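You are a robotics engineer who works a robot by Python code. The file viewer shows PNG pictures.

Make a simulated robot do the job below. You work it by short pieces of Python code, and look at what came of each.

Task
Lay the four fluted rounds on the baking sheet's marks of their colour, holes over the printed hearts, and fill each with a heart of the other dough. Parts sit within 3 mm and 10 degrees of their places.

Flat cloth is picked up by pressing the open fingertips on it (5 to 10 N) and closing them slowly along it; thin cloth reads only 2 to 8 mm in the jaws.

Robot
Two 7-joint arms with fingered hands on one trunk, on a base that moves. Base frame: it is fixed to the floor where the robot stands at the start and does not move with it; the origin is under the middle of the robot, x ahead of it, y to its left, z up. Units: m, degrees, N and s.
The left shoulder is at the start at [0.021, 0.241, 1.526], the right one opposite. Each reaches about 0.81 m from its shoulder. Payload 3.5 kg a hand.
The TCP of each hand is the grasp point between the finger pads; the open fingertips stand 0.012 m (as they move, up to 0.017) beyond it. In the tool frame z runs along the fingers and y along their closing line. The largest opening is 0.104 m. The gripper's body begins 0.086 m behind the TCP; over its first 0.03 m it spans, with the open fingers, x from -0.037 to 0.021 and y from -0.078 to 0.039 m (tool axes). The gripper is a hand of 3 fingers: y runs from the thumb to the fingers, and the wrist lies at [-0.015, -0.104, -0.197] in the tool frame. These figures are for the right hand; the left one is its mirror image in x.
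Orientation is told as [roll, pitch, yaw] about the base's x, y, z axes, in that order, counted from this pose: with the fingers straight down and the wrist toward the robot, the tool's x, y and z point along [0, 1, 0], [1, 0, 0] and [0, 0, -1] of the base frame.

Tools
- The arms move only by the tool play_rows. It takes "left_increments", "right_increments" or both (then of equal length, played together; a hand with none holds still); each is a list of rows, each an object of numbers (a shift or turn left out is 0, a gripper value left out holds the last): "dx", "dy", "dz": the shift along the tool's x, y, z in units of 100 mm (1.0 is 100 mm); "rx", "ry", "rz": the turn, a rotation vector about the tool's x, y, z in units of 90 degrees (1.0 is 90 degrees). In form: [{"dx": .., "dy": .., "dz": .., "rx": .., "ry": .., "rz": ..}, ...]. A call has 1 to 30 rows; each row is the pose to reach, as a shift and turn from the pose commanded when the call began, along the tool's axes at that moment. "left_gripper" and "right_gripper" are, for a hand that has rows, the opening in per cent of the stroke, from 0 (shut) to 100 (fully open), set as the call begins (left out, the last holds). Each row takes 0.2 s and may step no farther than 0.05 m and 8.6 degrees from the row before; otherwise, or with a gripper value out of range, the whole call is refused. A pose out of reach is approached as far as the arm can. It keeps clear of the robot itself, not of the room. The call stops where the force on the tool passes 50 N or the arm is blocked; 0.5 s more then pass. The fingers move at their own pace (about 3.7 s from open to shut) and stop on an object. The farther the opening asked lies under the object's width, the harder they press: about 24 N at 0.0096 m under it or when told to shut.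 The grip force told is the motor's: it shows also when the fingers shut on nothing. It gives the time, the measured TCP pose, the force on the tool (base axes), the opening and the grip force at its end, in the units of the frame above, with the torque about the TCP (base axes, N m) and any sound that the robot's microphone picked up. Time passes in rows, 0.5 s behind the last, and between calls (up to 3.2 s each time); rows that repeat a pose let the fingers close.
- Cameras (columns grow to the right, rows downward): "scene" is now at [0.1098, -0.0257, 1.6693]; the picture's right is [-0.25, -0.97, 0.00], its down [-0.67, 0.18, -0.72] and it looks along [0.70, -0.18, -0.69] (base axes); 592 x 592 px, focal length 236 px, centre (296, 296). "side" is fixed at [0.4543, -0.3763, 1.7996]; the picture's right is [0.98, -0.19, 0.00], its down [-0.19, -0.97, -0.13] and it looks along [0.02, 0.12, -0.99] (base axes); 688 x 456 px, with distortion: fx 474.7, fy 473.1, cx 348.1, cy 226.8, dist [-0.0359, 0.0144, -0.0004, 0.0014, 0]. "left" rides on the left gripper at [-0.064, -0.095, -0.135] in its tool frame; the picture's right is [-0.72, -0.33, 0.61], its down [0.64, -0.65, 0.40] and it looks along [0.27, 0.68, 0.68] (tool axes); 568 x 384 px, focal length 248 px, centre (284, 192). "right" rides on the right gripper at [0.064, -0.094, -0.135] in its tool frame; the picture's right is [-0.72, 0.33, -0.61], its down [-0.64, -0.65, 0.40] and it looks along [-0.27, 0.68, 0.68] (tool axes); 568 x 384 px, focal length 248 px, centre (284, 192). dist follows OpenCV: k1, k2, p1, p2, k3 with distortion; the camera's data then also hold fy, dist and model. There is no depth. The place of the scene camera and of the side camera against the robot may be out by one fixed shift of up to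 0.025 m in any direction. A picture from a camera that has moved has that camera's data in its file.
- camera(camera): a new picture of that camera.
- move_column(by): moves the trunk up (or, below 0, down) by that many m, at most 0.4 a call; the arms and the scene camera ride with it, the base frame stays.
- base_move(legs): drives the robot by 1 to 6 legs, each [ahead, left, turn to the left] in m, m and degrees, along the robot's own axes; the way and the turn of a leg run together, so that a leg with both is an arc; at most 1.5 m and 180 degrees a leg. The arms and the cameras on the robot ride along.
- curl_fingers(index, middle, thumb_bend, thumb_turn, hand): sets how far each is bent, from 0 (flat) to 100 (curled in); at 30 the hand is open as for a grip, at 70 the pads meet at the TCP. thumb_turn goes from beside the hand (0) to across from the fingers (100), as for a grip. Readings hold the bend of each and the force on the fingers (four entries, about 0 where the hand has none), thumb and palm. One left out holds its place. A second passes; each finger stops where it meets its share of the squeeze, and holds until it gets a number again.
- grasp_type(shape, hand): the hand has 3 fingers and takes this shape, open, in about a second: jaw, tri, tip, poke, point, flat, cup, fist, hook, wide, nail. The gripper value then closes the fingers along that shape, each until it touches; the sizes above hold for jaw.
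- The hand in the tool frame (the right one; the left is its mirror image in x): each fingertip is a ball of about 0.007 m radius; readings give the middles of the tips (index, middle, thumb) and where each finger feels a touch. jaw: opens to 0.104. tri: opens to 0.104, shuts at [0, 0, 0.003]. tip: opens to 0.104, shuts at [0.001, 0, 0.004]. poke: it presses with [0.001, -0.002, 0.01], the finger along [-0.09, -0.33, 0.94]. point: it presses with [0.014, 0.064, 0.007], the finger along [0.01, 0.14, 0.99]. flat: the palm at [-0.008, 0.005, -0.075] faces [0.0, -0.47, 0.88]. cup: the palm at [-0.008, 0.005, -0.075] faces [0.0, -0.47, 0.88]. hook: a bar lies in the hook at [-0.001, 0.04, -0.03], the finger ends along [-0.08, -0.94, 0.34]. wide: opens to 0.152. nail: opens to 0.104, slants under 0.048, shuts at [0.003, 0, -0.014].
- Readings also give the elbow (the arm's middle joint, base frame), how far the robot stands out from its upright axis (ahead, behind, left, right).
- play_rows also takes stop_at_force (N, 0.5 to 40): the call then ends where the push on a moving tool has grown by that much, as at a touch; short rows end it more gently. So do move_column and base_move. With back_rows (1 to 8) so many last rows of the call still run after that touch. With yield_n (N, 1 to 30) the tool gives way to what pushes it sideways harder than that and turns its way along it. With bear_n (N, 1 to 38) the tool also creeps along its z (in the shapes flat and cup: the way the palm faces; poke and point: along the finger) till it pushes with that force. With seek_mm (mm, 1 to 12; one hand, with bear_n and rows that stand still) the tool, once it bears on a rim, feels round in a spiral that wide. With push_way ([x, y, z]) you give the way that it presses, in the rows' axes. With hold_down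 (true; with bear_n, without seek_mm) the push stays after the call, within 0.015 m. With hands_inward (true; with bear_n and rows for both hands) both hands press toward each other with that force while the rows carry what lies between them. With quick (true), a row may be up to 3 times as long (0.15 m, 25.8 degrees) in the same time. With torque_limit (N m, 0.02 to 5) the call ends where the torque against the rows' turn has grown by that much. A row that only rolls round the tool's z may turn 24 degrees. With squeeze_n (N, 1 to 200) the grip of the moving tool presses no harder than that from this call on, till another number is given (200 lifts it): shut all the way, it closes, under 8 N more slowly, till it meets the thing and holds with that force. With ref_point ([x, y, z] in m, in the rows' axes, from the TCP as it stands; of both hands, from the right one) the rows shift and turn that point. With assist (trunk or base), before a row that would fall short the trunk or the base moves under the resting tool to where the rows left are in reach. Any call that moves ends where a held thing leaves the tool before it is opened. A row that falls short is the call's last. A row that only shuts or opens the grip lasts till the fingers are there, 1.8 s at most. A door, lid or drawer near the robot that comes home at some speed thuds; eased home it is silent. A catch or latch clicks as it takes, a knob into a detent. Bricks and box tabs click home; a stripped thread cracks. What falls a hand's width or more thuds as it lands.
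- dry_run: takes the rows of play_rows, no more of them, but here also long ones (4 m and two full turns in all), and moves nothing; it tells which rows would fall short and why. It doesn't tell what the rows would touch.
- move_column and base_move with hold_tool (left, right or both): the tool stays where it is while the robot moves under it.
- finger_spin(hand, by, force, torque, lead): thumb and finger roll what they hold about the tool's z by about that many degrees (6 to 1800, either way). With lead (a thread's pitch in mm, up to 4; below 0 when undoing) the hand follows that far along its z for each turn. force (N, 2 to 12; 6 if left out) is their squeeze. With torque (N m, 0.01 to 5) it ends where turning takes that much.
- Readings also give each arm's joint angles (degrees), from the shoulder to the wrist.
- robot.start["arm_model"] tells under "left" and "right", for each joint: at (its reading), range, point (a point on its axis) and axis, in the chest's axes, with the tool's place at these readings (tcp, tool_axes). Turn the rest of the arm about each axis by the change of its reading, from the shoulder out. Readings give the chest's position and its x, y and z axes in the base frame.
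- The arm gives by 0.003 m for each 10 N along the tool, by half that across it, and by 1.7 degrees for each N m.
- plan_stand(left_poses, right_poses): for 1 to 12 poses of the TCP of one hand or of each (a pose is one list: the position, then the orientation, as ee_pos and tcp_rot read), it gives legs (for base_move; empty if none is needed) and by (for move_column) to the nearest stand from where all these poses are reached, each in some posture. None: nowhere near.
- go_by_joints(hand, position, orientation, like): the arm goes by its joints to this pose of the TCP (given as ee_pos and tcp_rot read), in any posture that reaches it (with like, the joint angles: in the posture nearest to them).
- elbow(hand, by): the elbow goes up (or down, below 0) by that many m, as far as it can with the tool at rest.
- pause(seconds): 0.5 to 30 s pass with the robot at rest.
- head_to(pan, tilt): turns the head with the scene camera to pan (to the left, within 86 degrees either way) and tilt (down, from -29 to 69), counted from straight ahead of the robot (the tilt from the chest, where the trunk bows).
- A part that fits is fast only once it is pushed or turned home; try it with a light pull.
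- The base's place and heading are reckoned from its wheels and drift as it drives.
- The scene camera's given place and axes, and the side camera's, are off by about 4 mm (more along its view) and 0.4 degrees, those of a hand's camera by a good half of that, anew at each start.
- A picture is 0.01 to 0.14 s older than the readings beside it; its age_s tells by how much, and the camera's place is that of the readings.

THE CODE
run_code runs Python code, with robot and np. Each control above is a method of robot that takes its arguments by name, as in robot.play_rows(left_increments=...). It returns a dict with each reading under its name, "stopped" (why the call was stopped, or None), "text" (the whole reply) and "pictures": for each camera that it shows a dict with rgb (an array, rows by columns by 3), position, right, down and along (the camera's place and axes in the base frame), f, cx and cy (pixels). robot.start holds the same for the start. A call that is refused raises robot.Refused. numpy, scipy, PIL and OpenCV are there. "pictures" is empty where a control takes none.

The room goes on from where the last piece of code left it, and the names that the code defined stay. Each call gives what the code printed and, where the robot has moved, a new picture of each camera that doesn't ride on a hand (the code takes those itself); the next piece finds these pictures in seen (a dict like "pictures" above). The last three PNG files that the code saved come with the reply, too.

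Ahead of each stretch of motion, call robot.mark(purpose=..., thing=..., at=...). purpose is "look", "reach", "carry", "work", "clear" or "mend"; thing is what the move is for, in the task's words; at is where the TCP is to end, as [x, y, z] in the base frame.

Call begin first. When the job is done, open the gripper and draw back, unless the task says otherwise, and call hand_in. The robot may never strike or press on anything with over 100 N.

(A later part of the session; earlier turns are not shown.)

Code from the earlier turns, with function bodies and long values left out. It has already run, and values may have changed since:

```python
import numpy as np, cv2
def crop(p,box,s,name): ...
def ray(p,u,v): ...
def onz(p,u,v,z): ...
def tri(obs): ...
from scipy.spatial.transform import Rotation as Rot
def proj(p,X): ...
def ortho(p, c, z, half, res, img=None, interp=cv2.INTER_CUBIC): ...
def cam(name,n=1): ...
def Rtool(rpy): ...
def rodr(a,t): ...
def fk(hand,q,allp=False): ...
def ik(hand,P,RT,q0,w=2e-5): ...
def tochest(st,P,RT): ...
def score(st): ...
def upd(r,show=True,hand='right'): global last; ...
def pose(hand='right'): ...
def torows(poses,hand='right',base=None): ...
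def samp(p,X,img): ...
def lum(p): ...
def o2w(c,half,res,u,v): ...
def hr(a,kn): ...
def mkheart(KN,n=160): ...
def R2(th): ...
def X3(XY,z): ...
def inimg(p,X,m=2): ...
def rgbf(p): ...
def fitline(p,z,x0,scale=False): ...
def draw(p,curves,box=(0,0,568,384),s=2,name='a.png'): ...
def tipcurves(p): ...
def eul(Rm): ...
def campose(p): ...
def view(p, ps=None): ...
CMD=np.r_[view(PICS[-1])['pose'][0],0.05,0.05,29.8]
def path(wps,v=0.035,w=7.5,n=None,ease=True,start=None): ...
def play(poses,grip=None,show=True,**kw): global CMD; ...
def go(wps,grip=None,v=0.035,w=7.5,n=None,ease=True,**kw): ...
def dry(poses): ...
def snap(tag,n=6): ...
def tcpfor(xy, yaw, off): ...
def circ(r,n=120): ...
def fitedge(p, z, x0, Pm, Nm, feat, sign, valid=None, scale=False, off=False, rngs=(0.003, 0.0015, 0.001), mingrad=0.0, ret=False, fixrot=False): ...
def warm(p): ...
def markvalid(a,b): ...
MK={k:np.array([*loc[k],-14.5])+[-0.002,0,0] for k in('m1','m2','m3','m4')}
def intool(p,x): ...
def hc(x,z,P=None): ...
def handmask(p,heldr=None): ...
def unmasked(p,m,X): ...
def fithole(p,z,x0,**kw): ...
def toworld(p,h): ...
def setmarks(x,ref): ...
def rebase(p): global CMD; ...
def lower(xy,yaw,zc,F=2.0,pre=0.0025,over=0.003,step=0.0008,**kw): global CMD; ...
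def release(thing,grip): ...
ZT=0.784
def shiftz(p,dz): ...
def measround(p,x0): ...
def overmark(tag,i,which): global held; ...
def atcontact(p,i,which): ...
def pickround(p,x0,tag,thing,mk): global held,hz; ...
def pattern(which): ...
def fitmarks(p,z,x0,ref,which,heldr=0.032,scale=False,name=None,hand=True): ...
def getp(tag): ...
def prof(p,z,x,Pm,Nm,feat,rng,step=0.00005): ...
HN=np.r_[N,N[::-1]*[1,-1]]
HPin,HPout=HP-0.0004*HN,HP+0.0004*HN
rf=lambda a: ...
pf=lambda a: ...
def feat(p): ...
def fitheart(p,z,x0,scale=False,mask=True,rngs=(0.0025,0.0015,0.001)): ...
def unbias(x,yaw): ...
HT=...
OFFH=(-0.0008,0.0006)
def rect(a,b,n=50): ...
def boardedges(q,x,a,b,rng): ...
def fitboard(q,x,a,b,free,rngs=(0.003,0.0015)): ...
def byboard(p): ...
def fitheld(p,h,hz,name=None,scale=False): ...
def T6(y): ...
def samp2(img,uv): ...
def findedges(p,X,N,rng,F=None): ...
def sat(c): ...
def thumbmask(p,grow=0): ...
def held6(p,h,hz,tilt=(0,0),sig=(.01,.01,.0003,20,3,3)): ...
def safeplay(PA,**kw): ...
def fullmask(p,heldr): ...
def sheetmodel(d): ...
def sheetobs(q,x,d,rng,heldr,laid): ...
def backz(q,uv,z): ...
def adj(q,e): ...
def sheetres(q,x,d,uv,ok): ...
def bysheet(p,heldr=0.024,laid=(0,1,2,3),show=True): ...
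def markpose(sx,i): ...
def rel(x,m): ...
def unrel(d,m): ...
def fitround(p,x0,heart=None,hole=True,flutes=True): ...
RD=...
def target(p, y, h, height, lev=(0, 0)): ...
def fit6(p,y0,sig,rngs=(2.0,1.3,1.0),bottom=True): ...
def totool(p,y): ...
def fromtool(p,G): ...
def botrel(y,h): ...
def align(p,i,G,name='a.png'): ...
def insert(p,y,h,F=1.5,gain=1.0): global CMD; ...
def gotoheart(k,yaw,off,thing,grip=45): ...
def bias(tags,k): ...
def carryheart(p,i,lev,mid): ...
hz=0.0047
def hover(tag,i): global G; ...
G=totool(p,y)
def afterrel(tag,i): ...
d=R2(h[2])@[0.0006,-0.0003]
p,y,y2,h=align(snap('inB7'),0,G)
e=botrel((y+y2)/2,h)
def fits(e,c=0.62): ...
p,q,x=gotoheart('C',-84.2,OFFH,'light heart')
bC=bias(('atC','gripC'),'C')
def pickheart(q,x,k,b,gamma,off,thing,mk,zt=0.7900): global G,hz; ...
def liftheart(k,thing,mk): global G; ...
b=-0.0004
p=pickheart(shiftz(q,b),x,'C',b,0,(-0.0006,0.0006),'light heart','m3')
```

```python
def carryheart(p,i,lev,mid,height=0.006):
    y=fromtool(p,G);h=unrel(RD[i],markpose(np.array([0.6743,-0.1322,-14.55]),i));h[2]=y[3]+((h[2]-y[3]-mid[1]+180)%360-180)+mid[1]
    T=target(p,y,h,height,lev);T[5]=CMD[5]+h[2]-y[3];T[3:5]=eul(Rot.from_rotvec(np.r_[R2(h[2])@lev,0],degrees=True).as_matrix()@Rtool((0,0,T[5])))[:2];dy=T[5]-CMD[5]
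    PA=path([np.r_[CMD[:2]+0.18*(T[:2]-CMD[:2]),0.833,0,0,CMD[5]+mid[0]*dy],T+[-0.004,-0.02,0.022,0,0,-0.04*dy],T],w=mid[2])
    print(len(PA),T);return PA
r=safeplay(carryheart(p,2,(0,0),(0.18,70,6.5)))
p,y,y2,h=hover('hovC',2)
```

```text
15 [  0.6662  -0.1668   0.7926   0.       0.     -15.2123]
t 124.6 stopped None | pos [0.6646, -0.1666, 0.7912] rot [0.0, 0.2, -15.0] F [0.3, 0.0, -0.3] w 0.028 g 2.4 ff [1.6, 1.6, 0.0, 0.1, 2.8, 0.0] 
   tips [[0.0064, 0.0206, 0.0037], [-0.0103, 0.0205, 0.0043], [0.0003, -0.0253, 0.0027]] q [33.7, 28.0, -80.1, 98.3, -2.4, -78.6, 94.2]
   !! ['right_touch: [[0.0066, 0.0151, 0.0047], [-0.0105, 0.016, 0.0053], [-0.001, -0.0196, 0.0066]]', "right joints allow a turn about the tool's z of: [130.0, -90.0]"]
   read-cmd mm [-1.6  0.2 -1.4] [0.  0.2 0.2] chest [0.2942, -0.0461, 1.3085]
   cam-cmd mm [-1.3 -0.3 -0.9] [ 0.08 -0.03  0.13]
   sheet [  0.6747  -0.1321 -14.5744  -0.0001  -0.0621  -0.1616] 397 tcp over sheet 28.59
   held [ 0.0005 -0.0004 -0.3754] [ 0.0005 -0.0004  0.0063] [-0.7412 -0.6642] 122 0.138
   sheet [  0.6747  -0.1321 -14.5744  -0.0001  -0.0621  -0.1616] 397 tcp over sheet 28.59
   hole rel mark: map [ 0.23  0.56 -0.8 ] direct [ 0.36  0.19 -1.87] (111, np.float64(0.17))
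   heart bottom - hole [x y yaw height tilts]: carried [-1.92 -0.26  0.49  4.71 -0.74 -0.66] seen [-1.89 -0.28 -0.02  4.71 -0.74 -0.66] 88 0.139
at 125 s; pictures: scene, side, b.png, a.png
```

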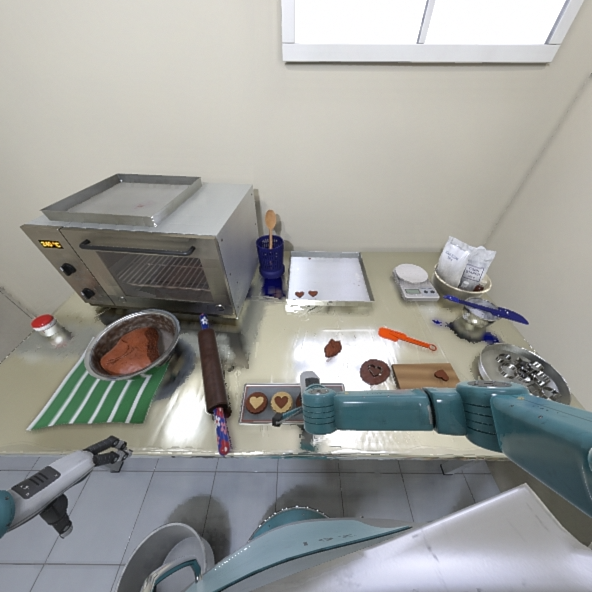

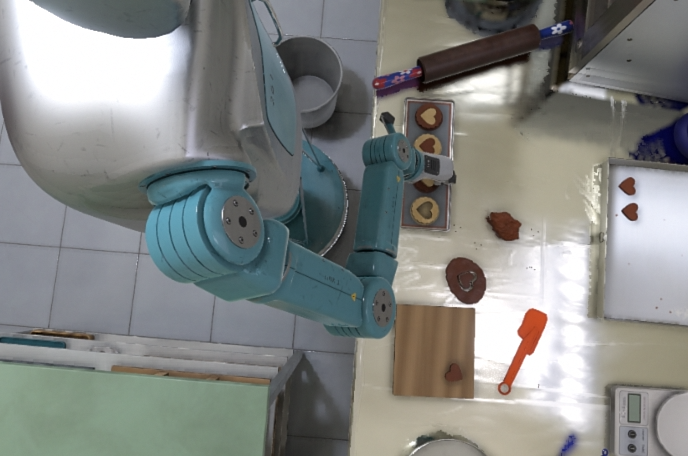

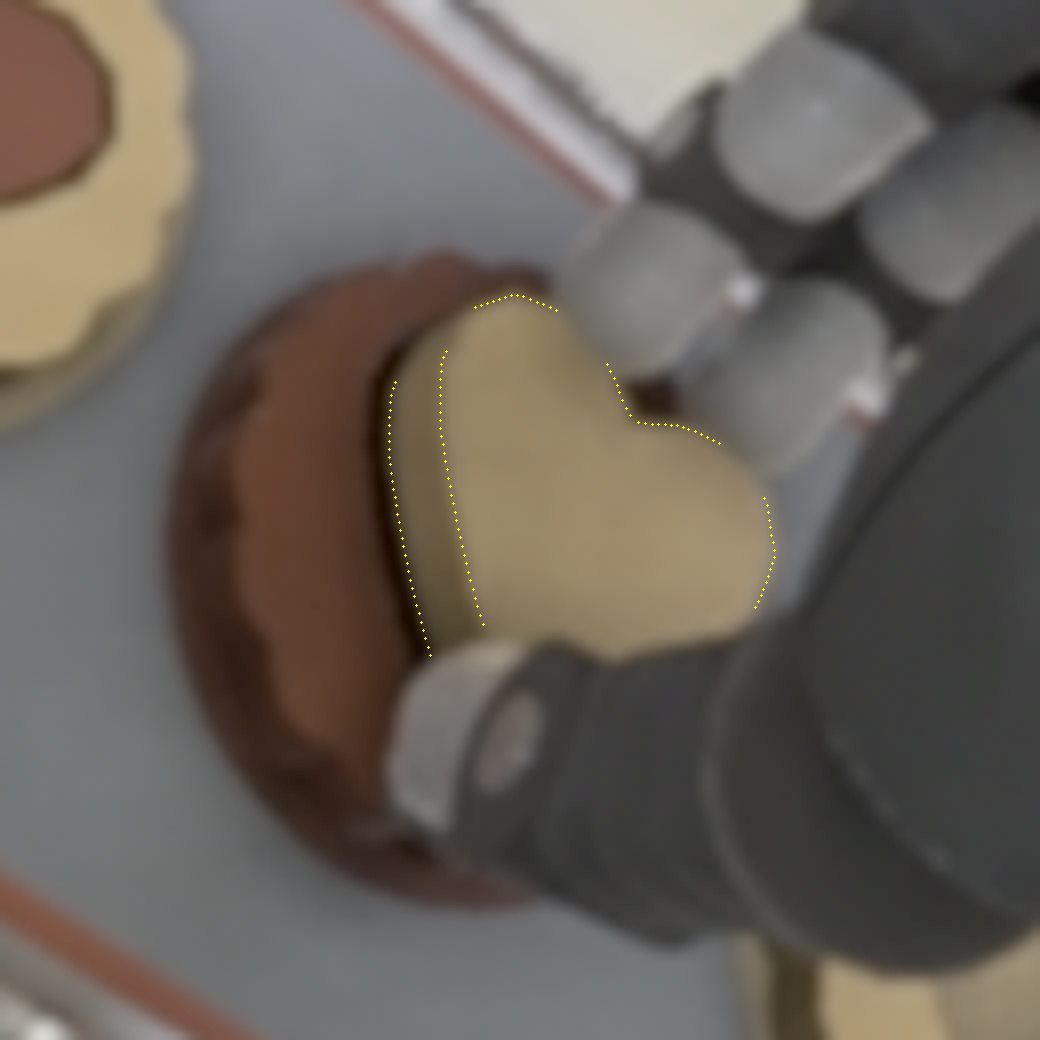

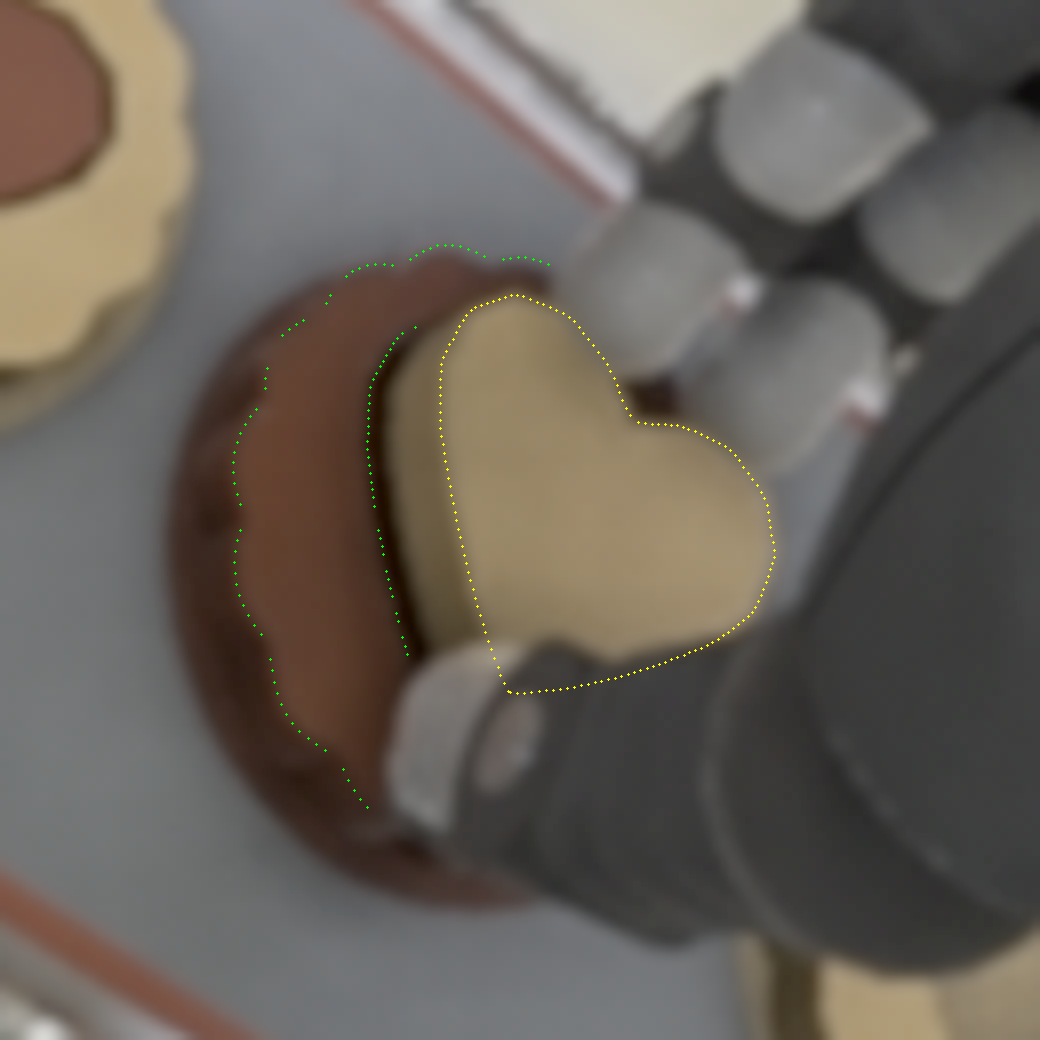

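```python
rebase(p);T=target(p,(y+y2)/2,h,0.0015);print(T-CMD)
r=play([np.r_[T[:2],z,T[3:]] for z in np.linspace(CMD[2],T[2],3)[1:]])
p,y,y2,h=align(snap('nearC'),2,G);e=botrel(y2,h)
if np.hypot(*e[:2])<1.5 and r['right_grasp_force']>2:
    r=insert(p,y2,h,gain=0.7)
    p,y,y2,h=align(snap('inC'),2,G);e=botrel(y2,h);print(e,fits(e));draw(p,[],(200,180,330,310),8,'b.png')
```

```text
[ 0.0019 -0.0003 -0.0032  0.      0.     -0.2359]
t 125.2 stopped None | pos [0.6661, -0.1692, 0.789] rot [-0.1, 0.2, -15.1] F [-0.6, 0.2, -0.1] w 0.028 g 3.0 ff [1.6, 1.6, 0.0, 0.1, 2.9, 0.1] 
   tips [[0.0064, 0.0206, 0.0037], [-0.0103, 0.0205, 0.0043], [0.0003, -0.0253, 0.0027]] q [33.6, 27.8, -80.1, 97.3, -2.5, -77.8, 94.2]
   !! ['right_touch: [[0.0068, 0.0151, 0.0051], [-0.0116, 0.0156, 0.0044], [-0.0006, -0.0186, 0.0058]]', "right joints allow a turn about the tool's z of: [130.0, -90.0]"]
   read-cmd mm [-0.6 -2.1  0.9] [-0.1  0.2  0.2] chest [0.2943, -0.046, 1.3085]
   cam-cmd mm [-0.6 -1.7  0.5] [0.07 0.03 0.2 ]
   sheet [  0.674   -0.1333 -14.5213  -0.0009  -0.0523  -0.2181] 390 tcp over sheet 25.22
   hole rel mark: map [ 0.23  0.56 -0.8 ] direct [ 0.12  0.09 -1.99] (94, np.float64(0.24))
   heart bottom - hole [x y yaw height tilts]: carried [ 0.35 -0.59  0.45  1.34 -0.79 -0.69] seen [ 0.37 -0.56 -0.17  1.34 -0.79 -0.69] 91 0.135
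t 127.1 stopped stopped in row 7 (right hand): the force on the tool changed by as much as was asked; the commanded pose now lies on the row's line, as far along as the tool got | pos [0.6664, -0.1665, 0.7848] rot [0.0, 0.2, -15.0] F [1.0, 0.2, 0.0] w 0.0281 g 3.1 ff [1.6, 1.6, 0.0, 0.1, 3.0, 0.1] 
   tips [[0.0064, 0.0206, 0.0037], [-0.0103, 0.0205, 0.0043], [0.0003, -0.0253, 0.0027]] q [33.5, 27.4, -80.1, 96.6, -2.8, -77.4, 94.3]
   !! ['right_touch: [[0.0071, 0.015, 0.0042], [-0.0114, 0.0164, 0.0047], [-0.0009, -0.0209, 0.0065]]', "right joints allow a turn about the tool's z of: [130.0, -90.0]", "stopped in row 7 (right hand): the force on the tool changed by as much as was asked; the commanded pose now lies on the row's line, as far along as the tool got"]
   read-cmd mm [0.5 2.1 1.5] [ 0.   0.2 -0.1] chest [0.2942, -0.046, 1.3085]
   cam-cmd mm [1.4 1.9 1.4] [ 0.04 -0.03 -0.13]
   sheet [  0.6747  -0.1323 -14.4879  -0.0004  -0.0463  -0.2018] 391 tcp over sheet 22.37
   hole rel mark: map [ 0.23  0.56 -0.8 ] direct [ 0.19  0.18 -2.17] (68, np.float64(0.27))
   heart bottom - hole [x y yaw height tilts]: carried [ 0.05  0.79  0.57 -1.52 -0.75 -0.71] seen [-0.05  0.85  0.09 -1.52 -0.75 -0.71] 94 0.1
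[-0.05  0.85  0.09 -1.52 -0.75 -0.71] False
at 127 s; pictures: scene, side, a.png, b.png
```

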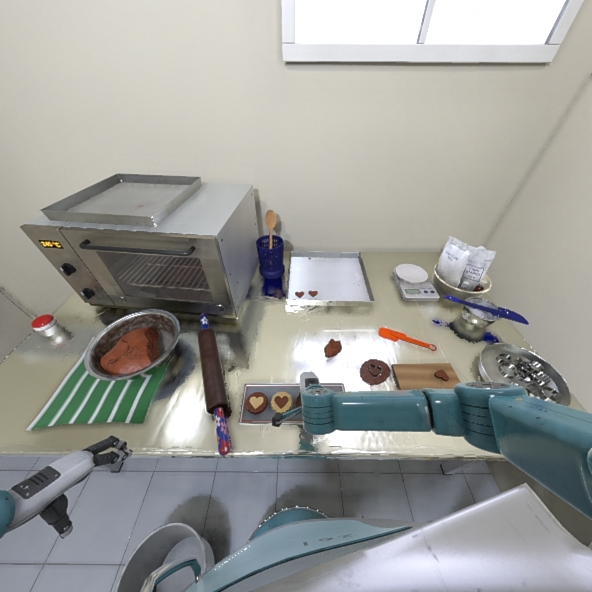

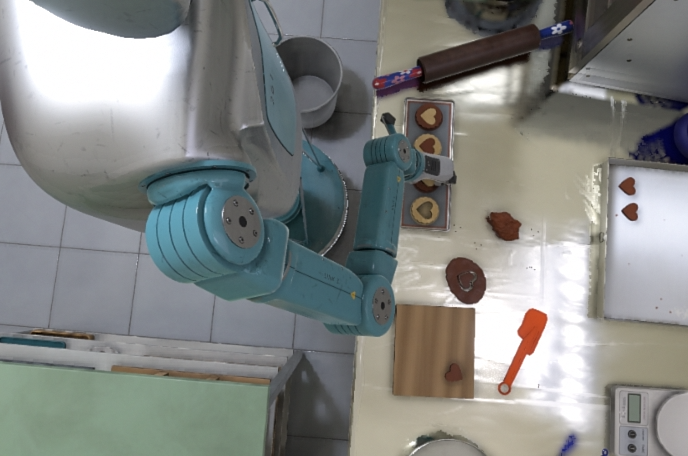

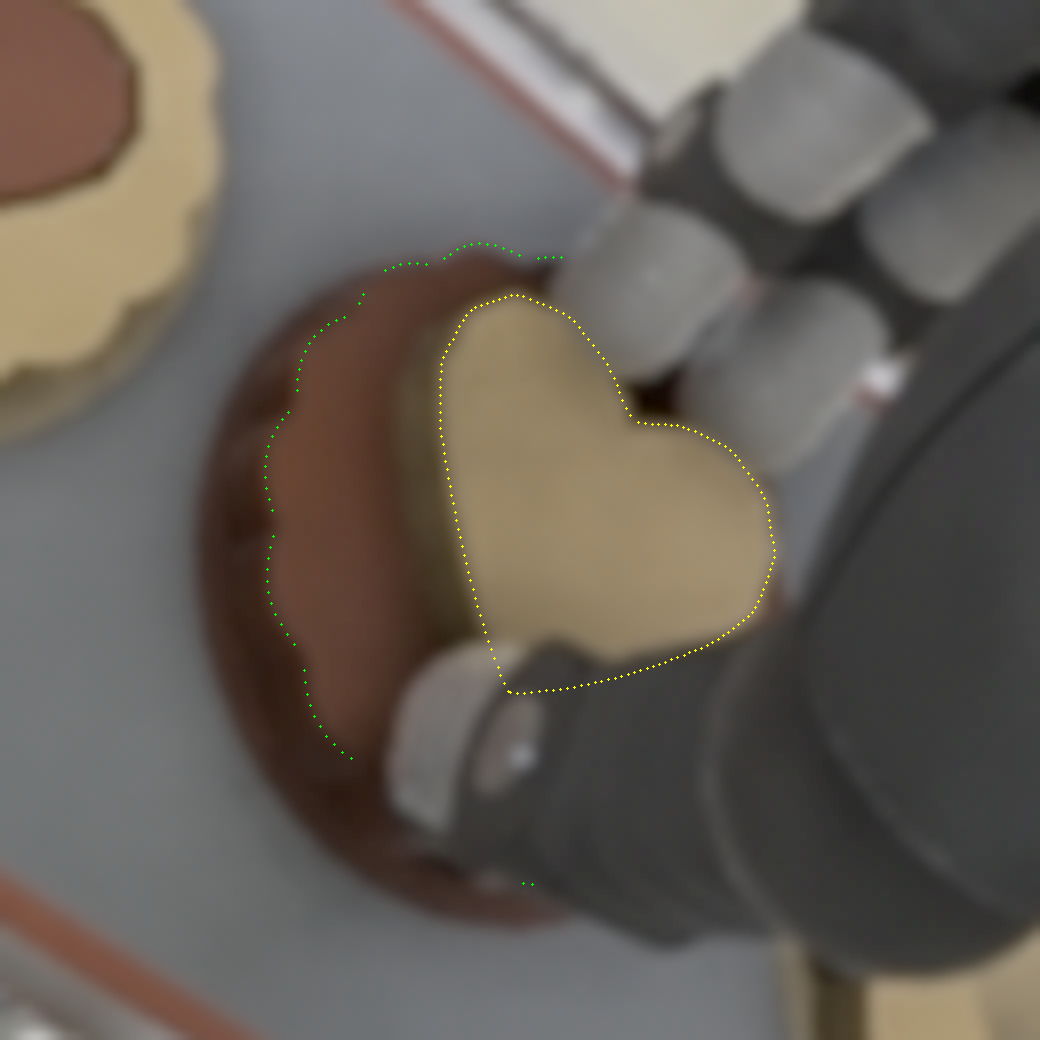

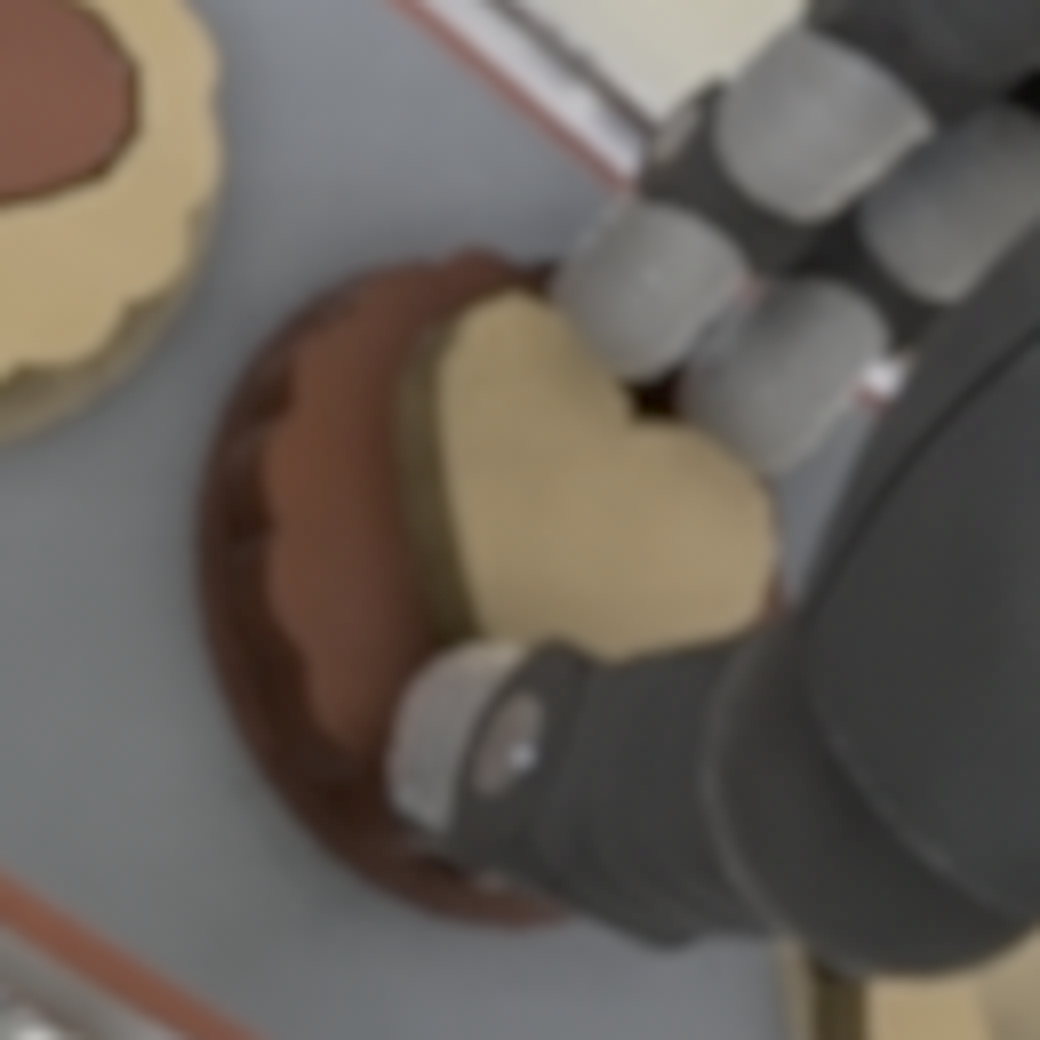

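```python
r=release('light heart',39);p=afterrel('relC',2)
# plan the last heart: two fingers on a flank, thumb on the far lobe
for gam in (125,130,135,140):
    u=np.array([np.cos(np.radians(gam)),np.sin(np.radians(gam))]);v=np.array([-u[1],u[0]]);U,V=HPin@u*1000,HPin@v*1000
    for ox in (-4,-3,-2,0,2,3,4):
        out=[]
        for fx,sg in ((6.2,1),(-11,1),(0,-1)):
            dv=V+ox-fx;ok=abs(dv)<6;c=sg*U[ok]+np.sqrt(36-dv[ok]**2);j=c.argmax();out+=[round(sg*c[j],1),round(np.degrees(np.arcsin(dv[ok][j]/6)))]
        print(gam,ox,out)
```

```text
t 128.6 stopped None | pos [0.6661, -0.1683, 0.7851] rot [0.0, 0.1, -15.0] F [-0.2, 0.0, -0.5] w 0.0434 g 0.0 ff [0.0, 0.0, 0.0, 0.0, 0.1, 0.0] 
   tips [[0.0063, 0.0278, 0.0033], [-0.0106, 0.0282, 0.0027], [0.0006, -0.0283, 0.0034]] q [33.4, 27.6, -80.1, 96.7, -2.8, -77.4, 94.3]
   !! ['left_mean force: [-0.09, -0.27, 0.05]', 'right_mean force: [-0.02, -0.07, 0.23]', "right joints allow a turn about the tool's z of: [130.0, -90.0]"]
   read-cmd mm [0.2 0.3 0.3] [ 0.   0.1 -0.1] chest [0.2943, -0.046, 1.3085]
   cam-cmd mm [-0.4  0.5  1.6] [ 0.05  0.1  -0.11]
   sheet [  0.6739  -0.1327 -14.4722  -0.0007  -0.079   -0.2509] 390 tcp over sheet 22.31
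round [-0.04  0.14 -1.92] (89, np.float64(0.39))
125 -4 [np.float64(18.8), -11, np.float64(21.1), -2, np.float64(-27.0), -9]
125 -3 [np.float64(19.0), -8, np.float64(21.0), 1, np.float64(-27.1), 1]
125 -2 [np.float64(19.2), -13, np.float64(20.9), 4, np.float64(-27.1), 4]
125 0 [np.float64(19.6), -8, np.float64(20.7), 8, np.float64(-27.1), -5]
125 2 [np.float64(20.0), -10, np.float64(20.5), 6, np.float64(-27.1), 7]
125 3 [np.float64(20.1), -7, np.float64(20.3), 9, np.float64(-26.9), 10]
125 4 [np.float64(20.2), -12, np.float64(20.0), 19, np.float64(-26.6), 20]
130 -4 [np.float64(19.4), -8, np.float64(20.5), 0, np.float64(-26.9), -5]
130 -3 [np.float64(19.5), -5, np.float64(20.4), 2, np.float64(-27.0), -2]
130 -2 [np.float64(19.7), -10, np.float64(20.4), 5, np.float64(-27.1), -7]
130 0 [np.float64(19.9), -5, np.float64(20.0), 11, np.float64(-27.1), 5]
130 2 [np.float64(20.1), -7, np.float64(19.6), 16, np.float64(-26.8), 18]
130 3 [np.float64(20.2), -5, np.float64(19.4), 11, np.float64(-26.4), 22]
130 4 [np.float64(20.3), -2, np.float64(19.2), 14, np.float64(-25.9), 33]
135 -4 [np.float64(20.0), -5, np.float64(19.9), 3, np.float64(-26.9), -8]
135 -3 [np.float64(20.1), -10, np.float64(19.9), 5, np.float64(-27.0), -6]
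135 -2 [np.float64(20.2), -7, np.float64(19.7), 8, np.float64(-27.0), 4]
135 0 [np.float64(20.3), -3, np.float64(19.5), 13, np.float64(-26.7), 17]
135 2 [np.float64(20.4), -5, np.float64(18.9), 19, np.float64(-26.0), 24]
135 3 [np.float64(20.4), -2, np.float64(18.6), 14, np.float64(-25.5), 27]
135 4 [np.float64(20.4), 0, np.float64(18.3), 17, np.float64(-25.0), 24]
140 -4 [np.float64(20.7), -3, np.float64(19.6), 12, np.float64(-26.7), -4]
140 -3 [np.float64(20.8), -1, np.float64(19.4), 8, np.float64(-26.7), 5]
140 -2 [np.float64(20.8), -6, np.float64(19.2), 10, np.float64(-26.6), 15]
140 0 [np.float64(20.8), 0, np.float64(18.8), 8, np.float64(-26.0), 21]
140 2 [np.float64(20.8), 4, np.float64(18.3), 21, np.float64(-25.2), 21]
140 3 [np.float64(20.7), 0, np.float64(17.9), 24, np.float64(-24.8), 24]
140 4 [np.float64(20.7), 2, np.float64(17.6), 21, np.float64(-24.3), 27]
at 129 s; pictures: scene, side, a.png, b.png
```

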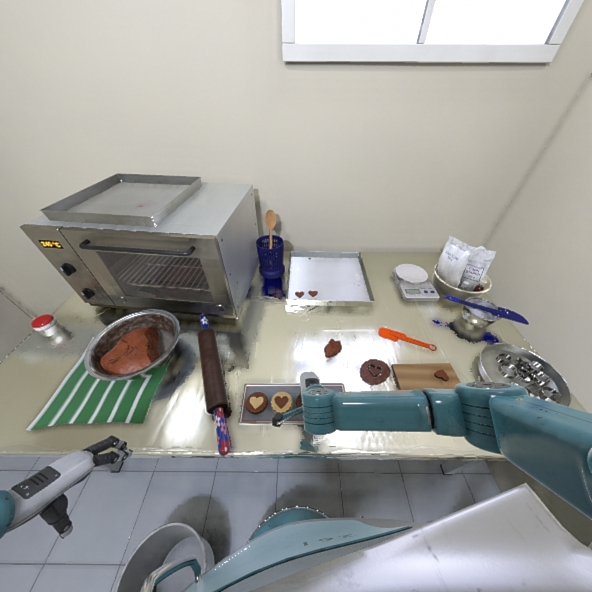

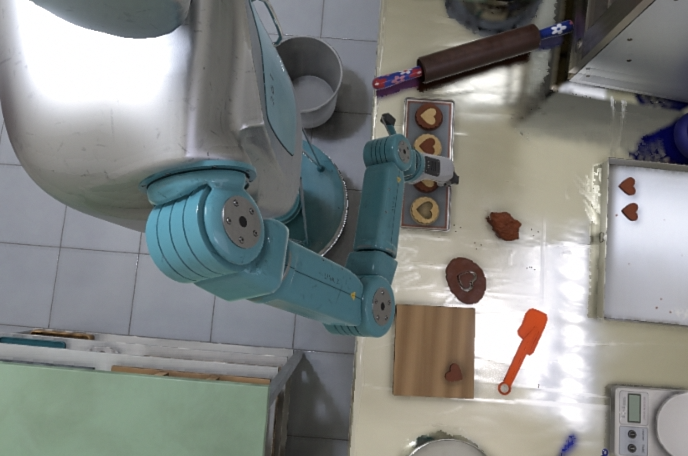

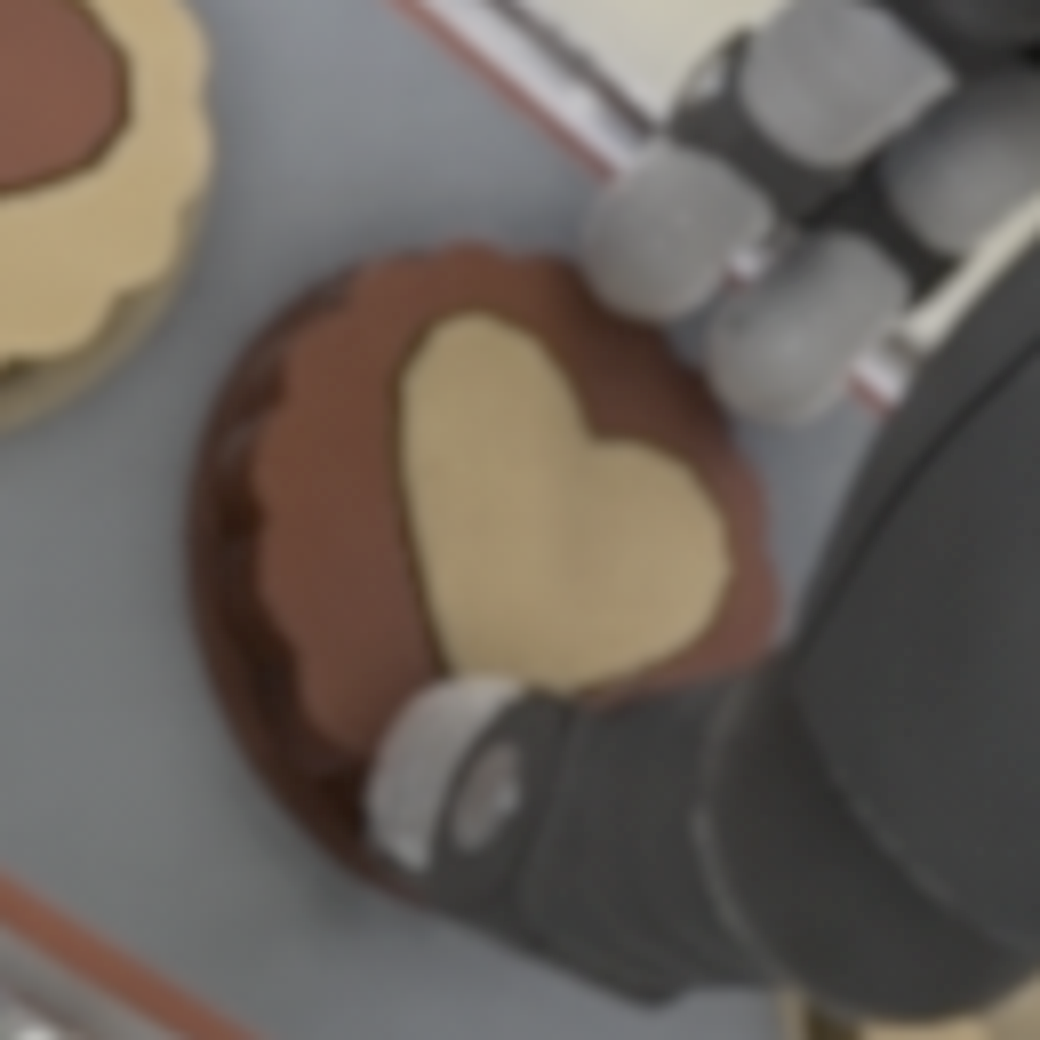

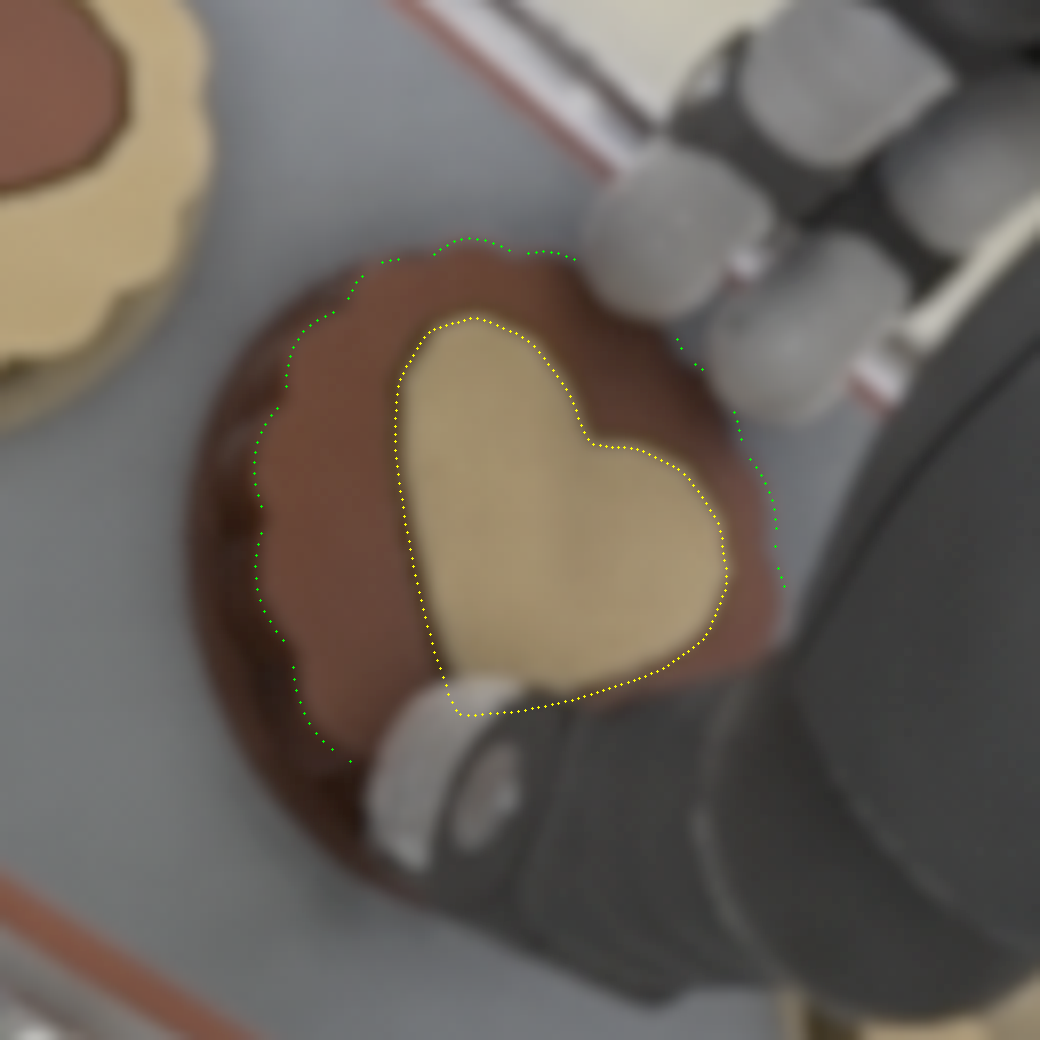

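```python
OFFD=(-0.002,0.002)
t=tcpfor(HT['D'],-93.8,OFFD);t4=tcpfor(MK['m4'],115,OFFD)
dry([CMD+[0,0,0.04,0,0,0],[*t,0.82,0,0,-93.8],[*t,0.789,0,0,-93.8],[*t,0.82,0,0,-93.8],[0.64,-0.41,0.83,0,0,10],[*t4,0.81,0,0,115],[*t4,0.783,0,0,115]])
p,q,x=gotoheart('D',-93.8,OFFD,'brown heart',46)
print(p['pose'])
```

```text
every row is in reach
right fingertips at the last pose, as now bent (base frame): [[0.629, -0.215, 0.779], [0.645, -0.208, 0.78], [0.659, -0.264, 0.78]]
t 132.3 stopped None | pos [0.6347, -0.5858, 0.8029] rot [0.1, -0.1, -94.2] F [0.9, 0.2, 0.0] w 0.0473 g 0.0 ff [0.0, 0.0, 0.1, 0.0, 0.0, 0.0] 
   tips [[0.0056, 0.0305, 0.004], [-0.0112, 0.0312, 0.0026], [0.0, -0.0307, 0.0028]] q [22.9, 57.5, -49.7, 80.7, 25.6, -79.9, 123.6]
   !! ["right joints allow a turn about the tool's z of: [70.0, -160.0]"]
   read-cmd mm [-1.2  1.8  0.9] [ 0.1 -0.1 -0.4] chest [0.2944, -0.046, 1.3082]
   cam-cmd mm [-1.2  1.8  1.5] [ 0.17 -0.19 -0.27]
   board [  0.607   -0.5368 -13.6625   0.9977   0.9977] [47 19  0  8] 0.11 dz 0.37
(array([  0.6346,  -0.5901, 137.2873,   1.    ,  -0.0001]), 129, 0.116) (array([  0.6346,  -0.5901, 137.4745,   0.9954,  -0.    ]), 130, 0.114) (array([ 0.6347, -0.5858,  0.8036]), array([  0.1368,  -0.1449, -94.1343]))
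(array([ 0.6347, -0.5858,  0.8032]), array([  0.1368,  -0.1449, -94.1343]))
at 132 s; pictures: scene, side, a.png, c.png
```

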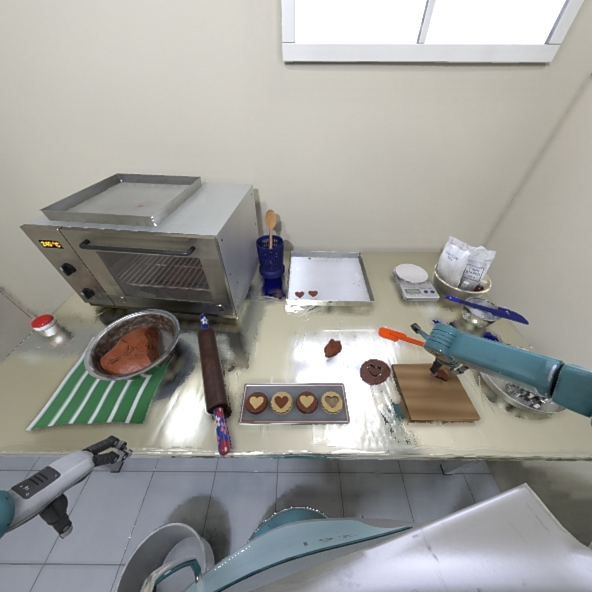

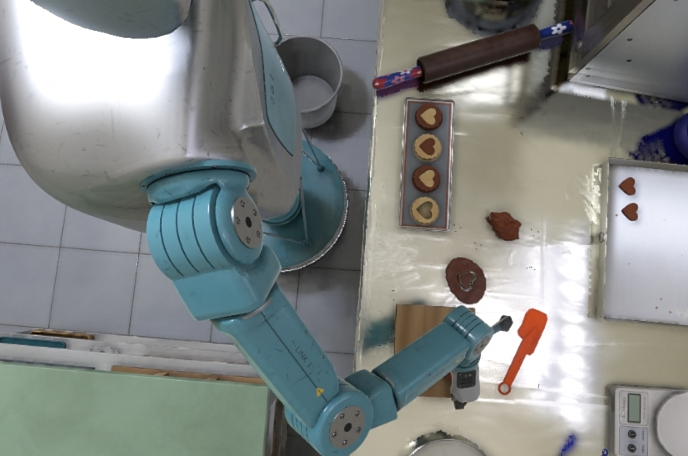

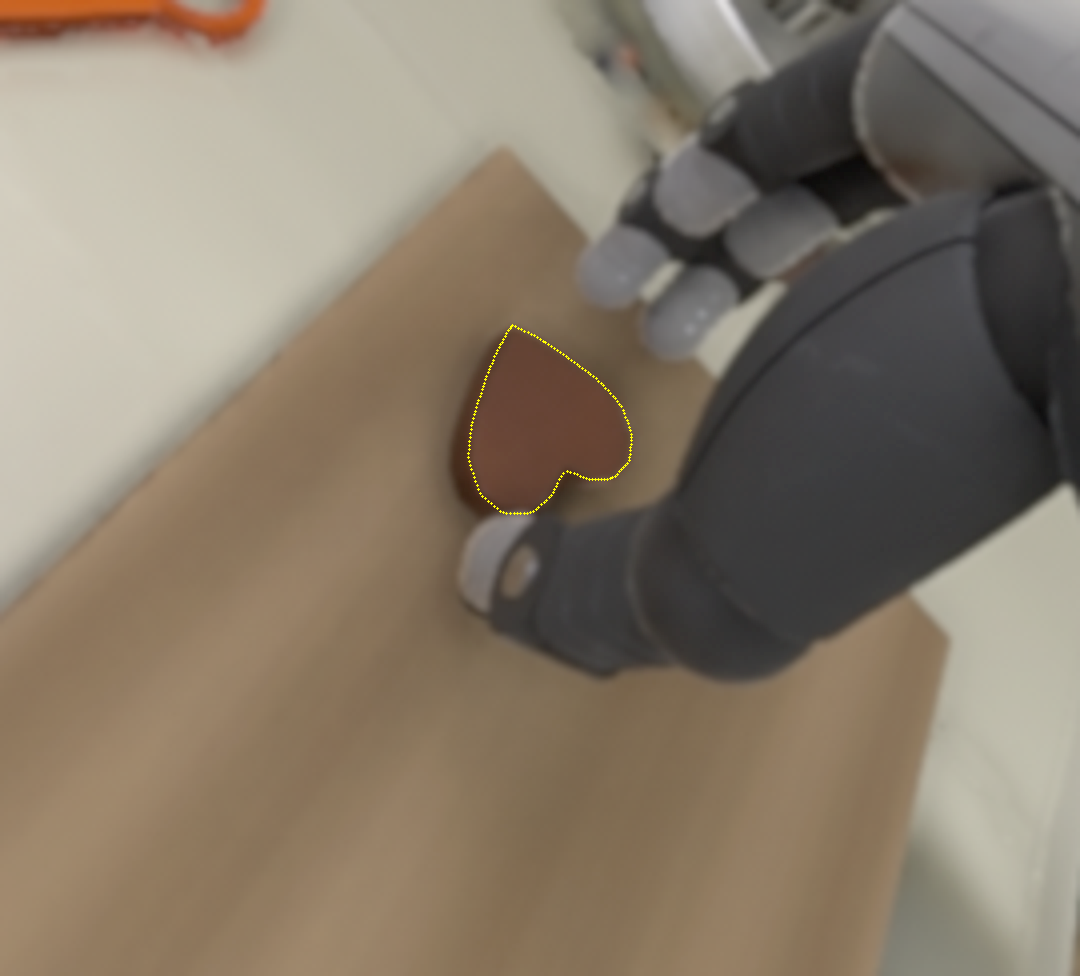

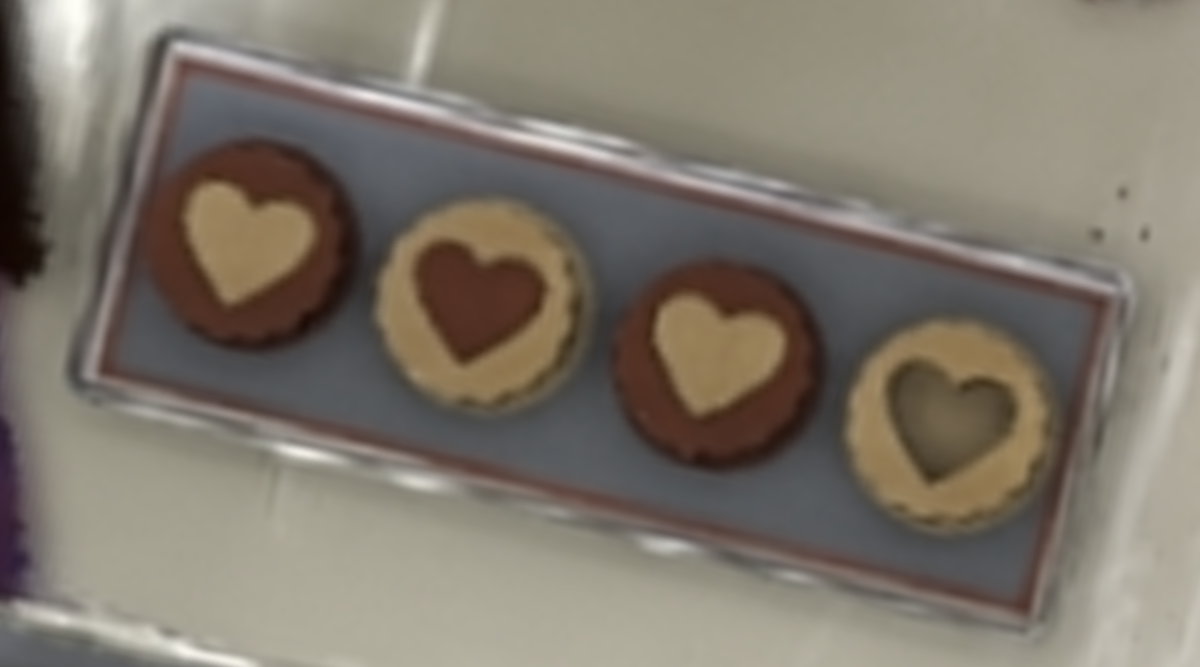

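```python
b=-0.0004
p=pickheart(shiftz(q,b),x,'D',b,129.3,OFFD,'brown heart','m4',zt=0.7898)
```

```text
t 133.5 stopped None | pos [0.6377, -0.588, 0.7892] rot [0.1, -0.2, -93.3] F [0.2, 0.1, -0.3] w 0.0473 g 0.0 ff [0.1, 0.1, 0.0, 0.1, 0.0, 0.0] 
   tips [[0.0056, 0.0305, 0.004], [-0.0112, 0.0312, 0.0026], [0.0, -0.0307, 0.0028]] q [23.1, 55.6, -50.2, 77.2, 24.3, -77.4, 122.6]
   !! ["right joints allow a turn about the tool's z of: [60.0, -150.0]"]
   read-cmd mm [ 0.8 -0.1 -0.6] [ 0.1 -0.2 -0. ] chest [0.2944, -0.046, 1.3082]
   cam-cmd mm [0.2 0.6 0.3] [ 0.07 -0.21 -0.  ]
   board [  0.6077  -0.5367 -13.6397   0.9959   0.9959] [46 18  0  9] 0.12 dz 0.61
   heart in tool [ -0.0023   0.003  229.71  ] (99, 0.115) 0.005846169842895876
t 135.2 stopped None | pos [0.6376, -0.5882, 0.7897] rot [0.1, -0.2, -93.3] F [0.7, -0.4, 0.9] w 0.03 g 3.2 ff [1.9, 1.1, 0.0, 0.0, 2.8, 0.1] 
   tips [[0.006, 0.022, 0.0037], [-0.0112, 0.023, 0.0038], [0.0002, -0.0235, 0.0022]] q [23.1, 55.7, -50.2, 77.3, 24.3, -77.5, 122.7]
   !! ['left_mean force: [0.11, 0.2, 0.11]', 'right_mean force: [0.09, -0.01, 0.71]', 'right_touch: [[0.0065, 0.0159, 0.0051], [-0.0103, 0.0168, 0.0041], [-0.0003, -0.0181, 0.0047]]', "right joints allow a turn about the tool's z of: [60.0, -150.0]"]
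   read-cmd mm [ 0.7 -0.3 -0.1] [ 0.1 -0.2 -0. ] chest [0.2943, -0.046, 1.3082]
   cam-cmd mm [0.1 0.4 0.8] [ 0.09 -0.23 -0.01]
   board [  0.6076  -0.5368 -13.6437   0.9962   0.9962] [45 18  0  9] 0.12 dz 0.56
   gripped [ -0.0024   0.0021 229.2471] 0.006303833912889467 51 0.146
CHECK grip
at 135 s; pictures: scene, side, a.png, b.png
```

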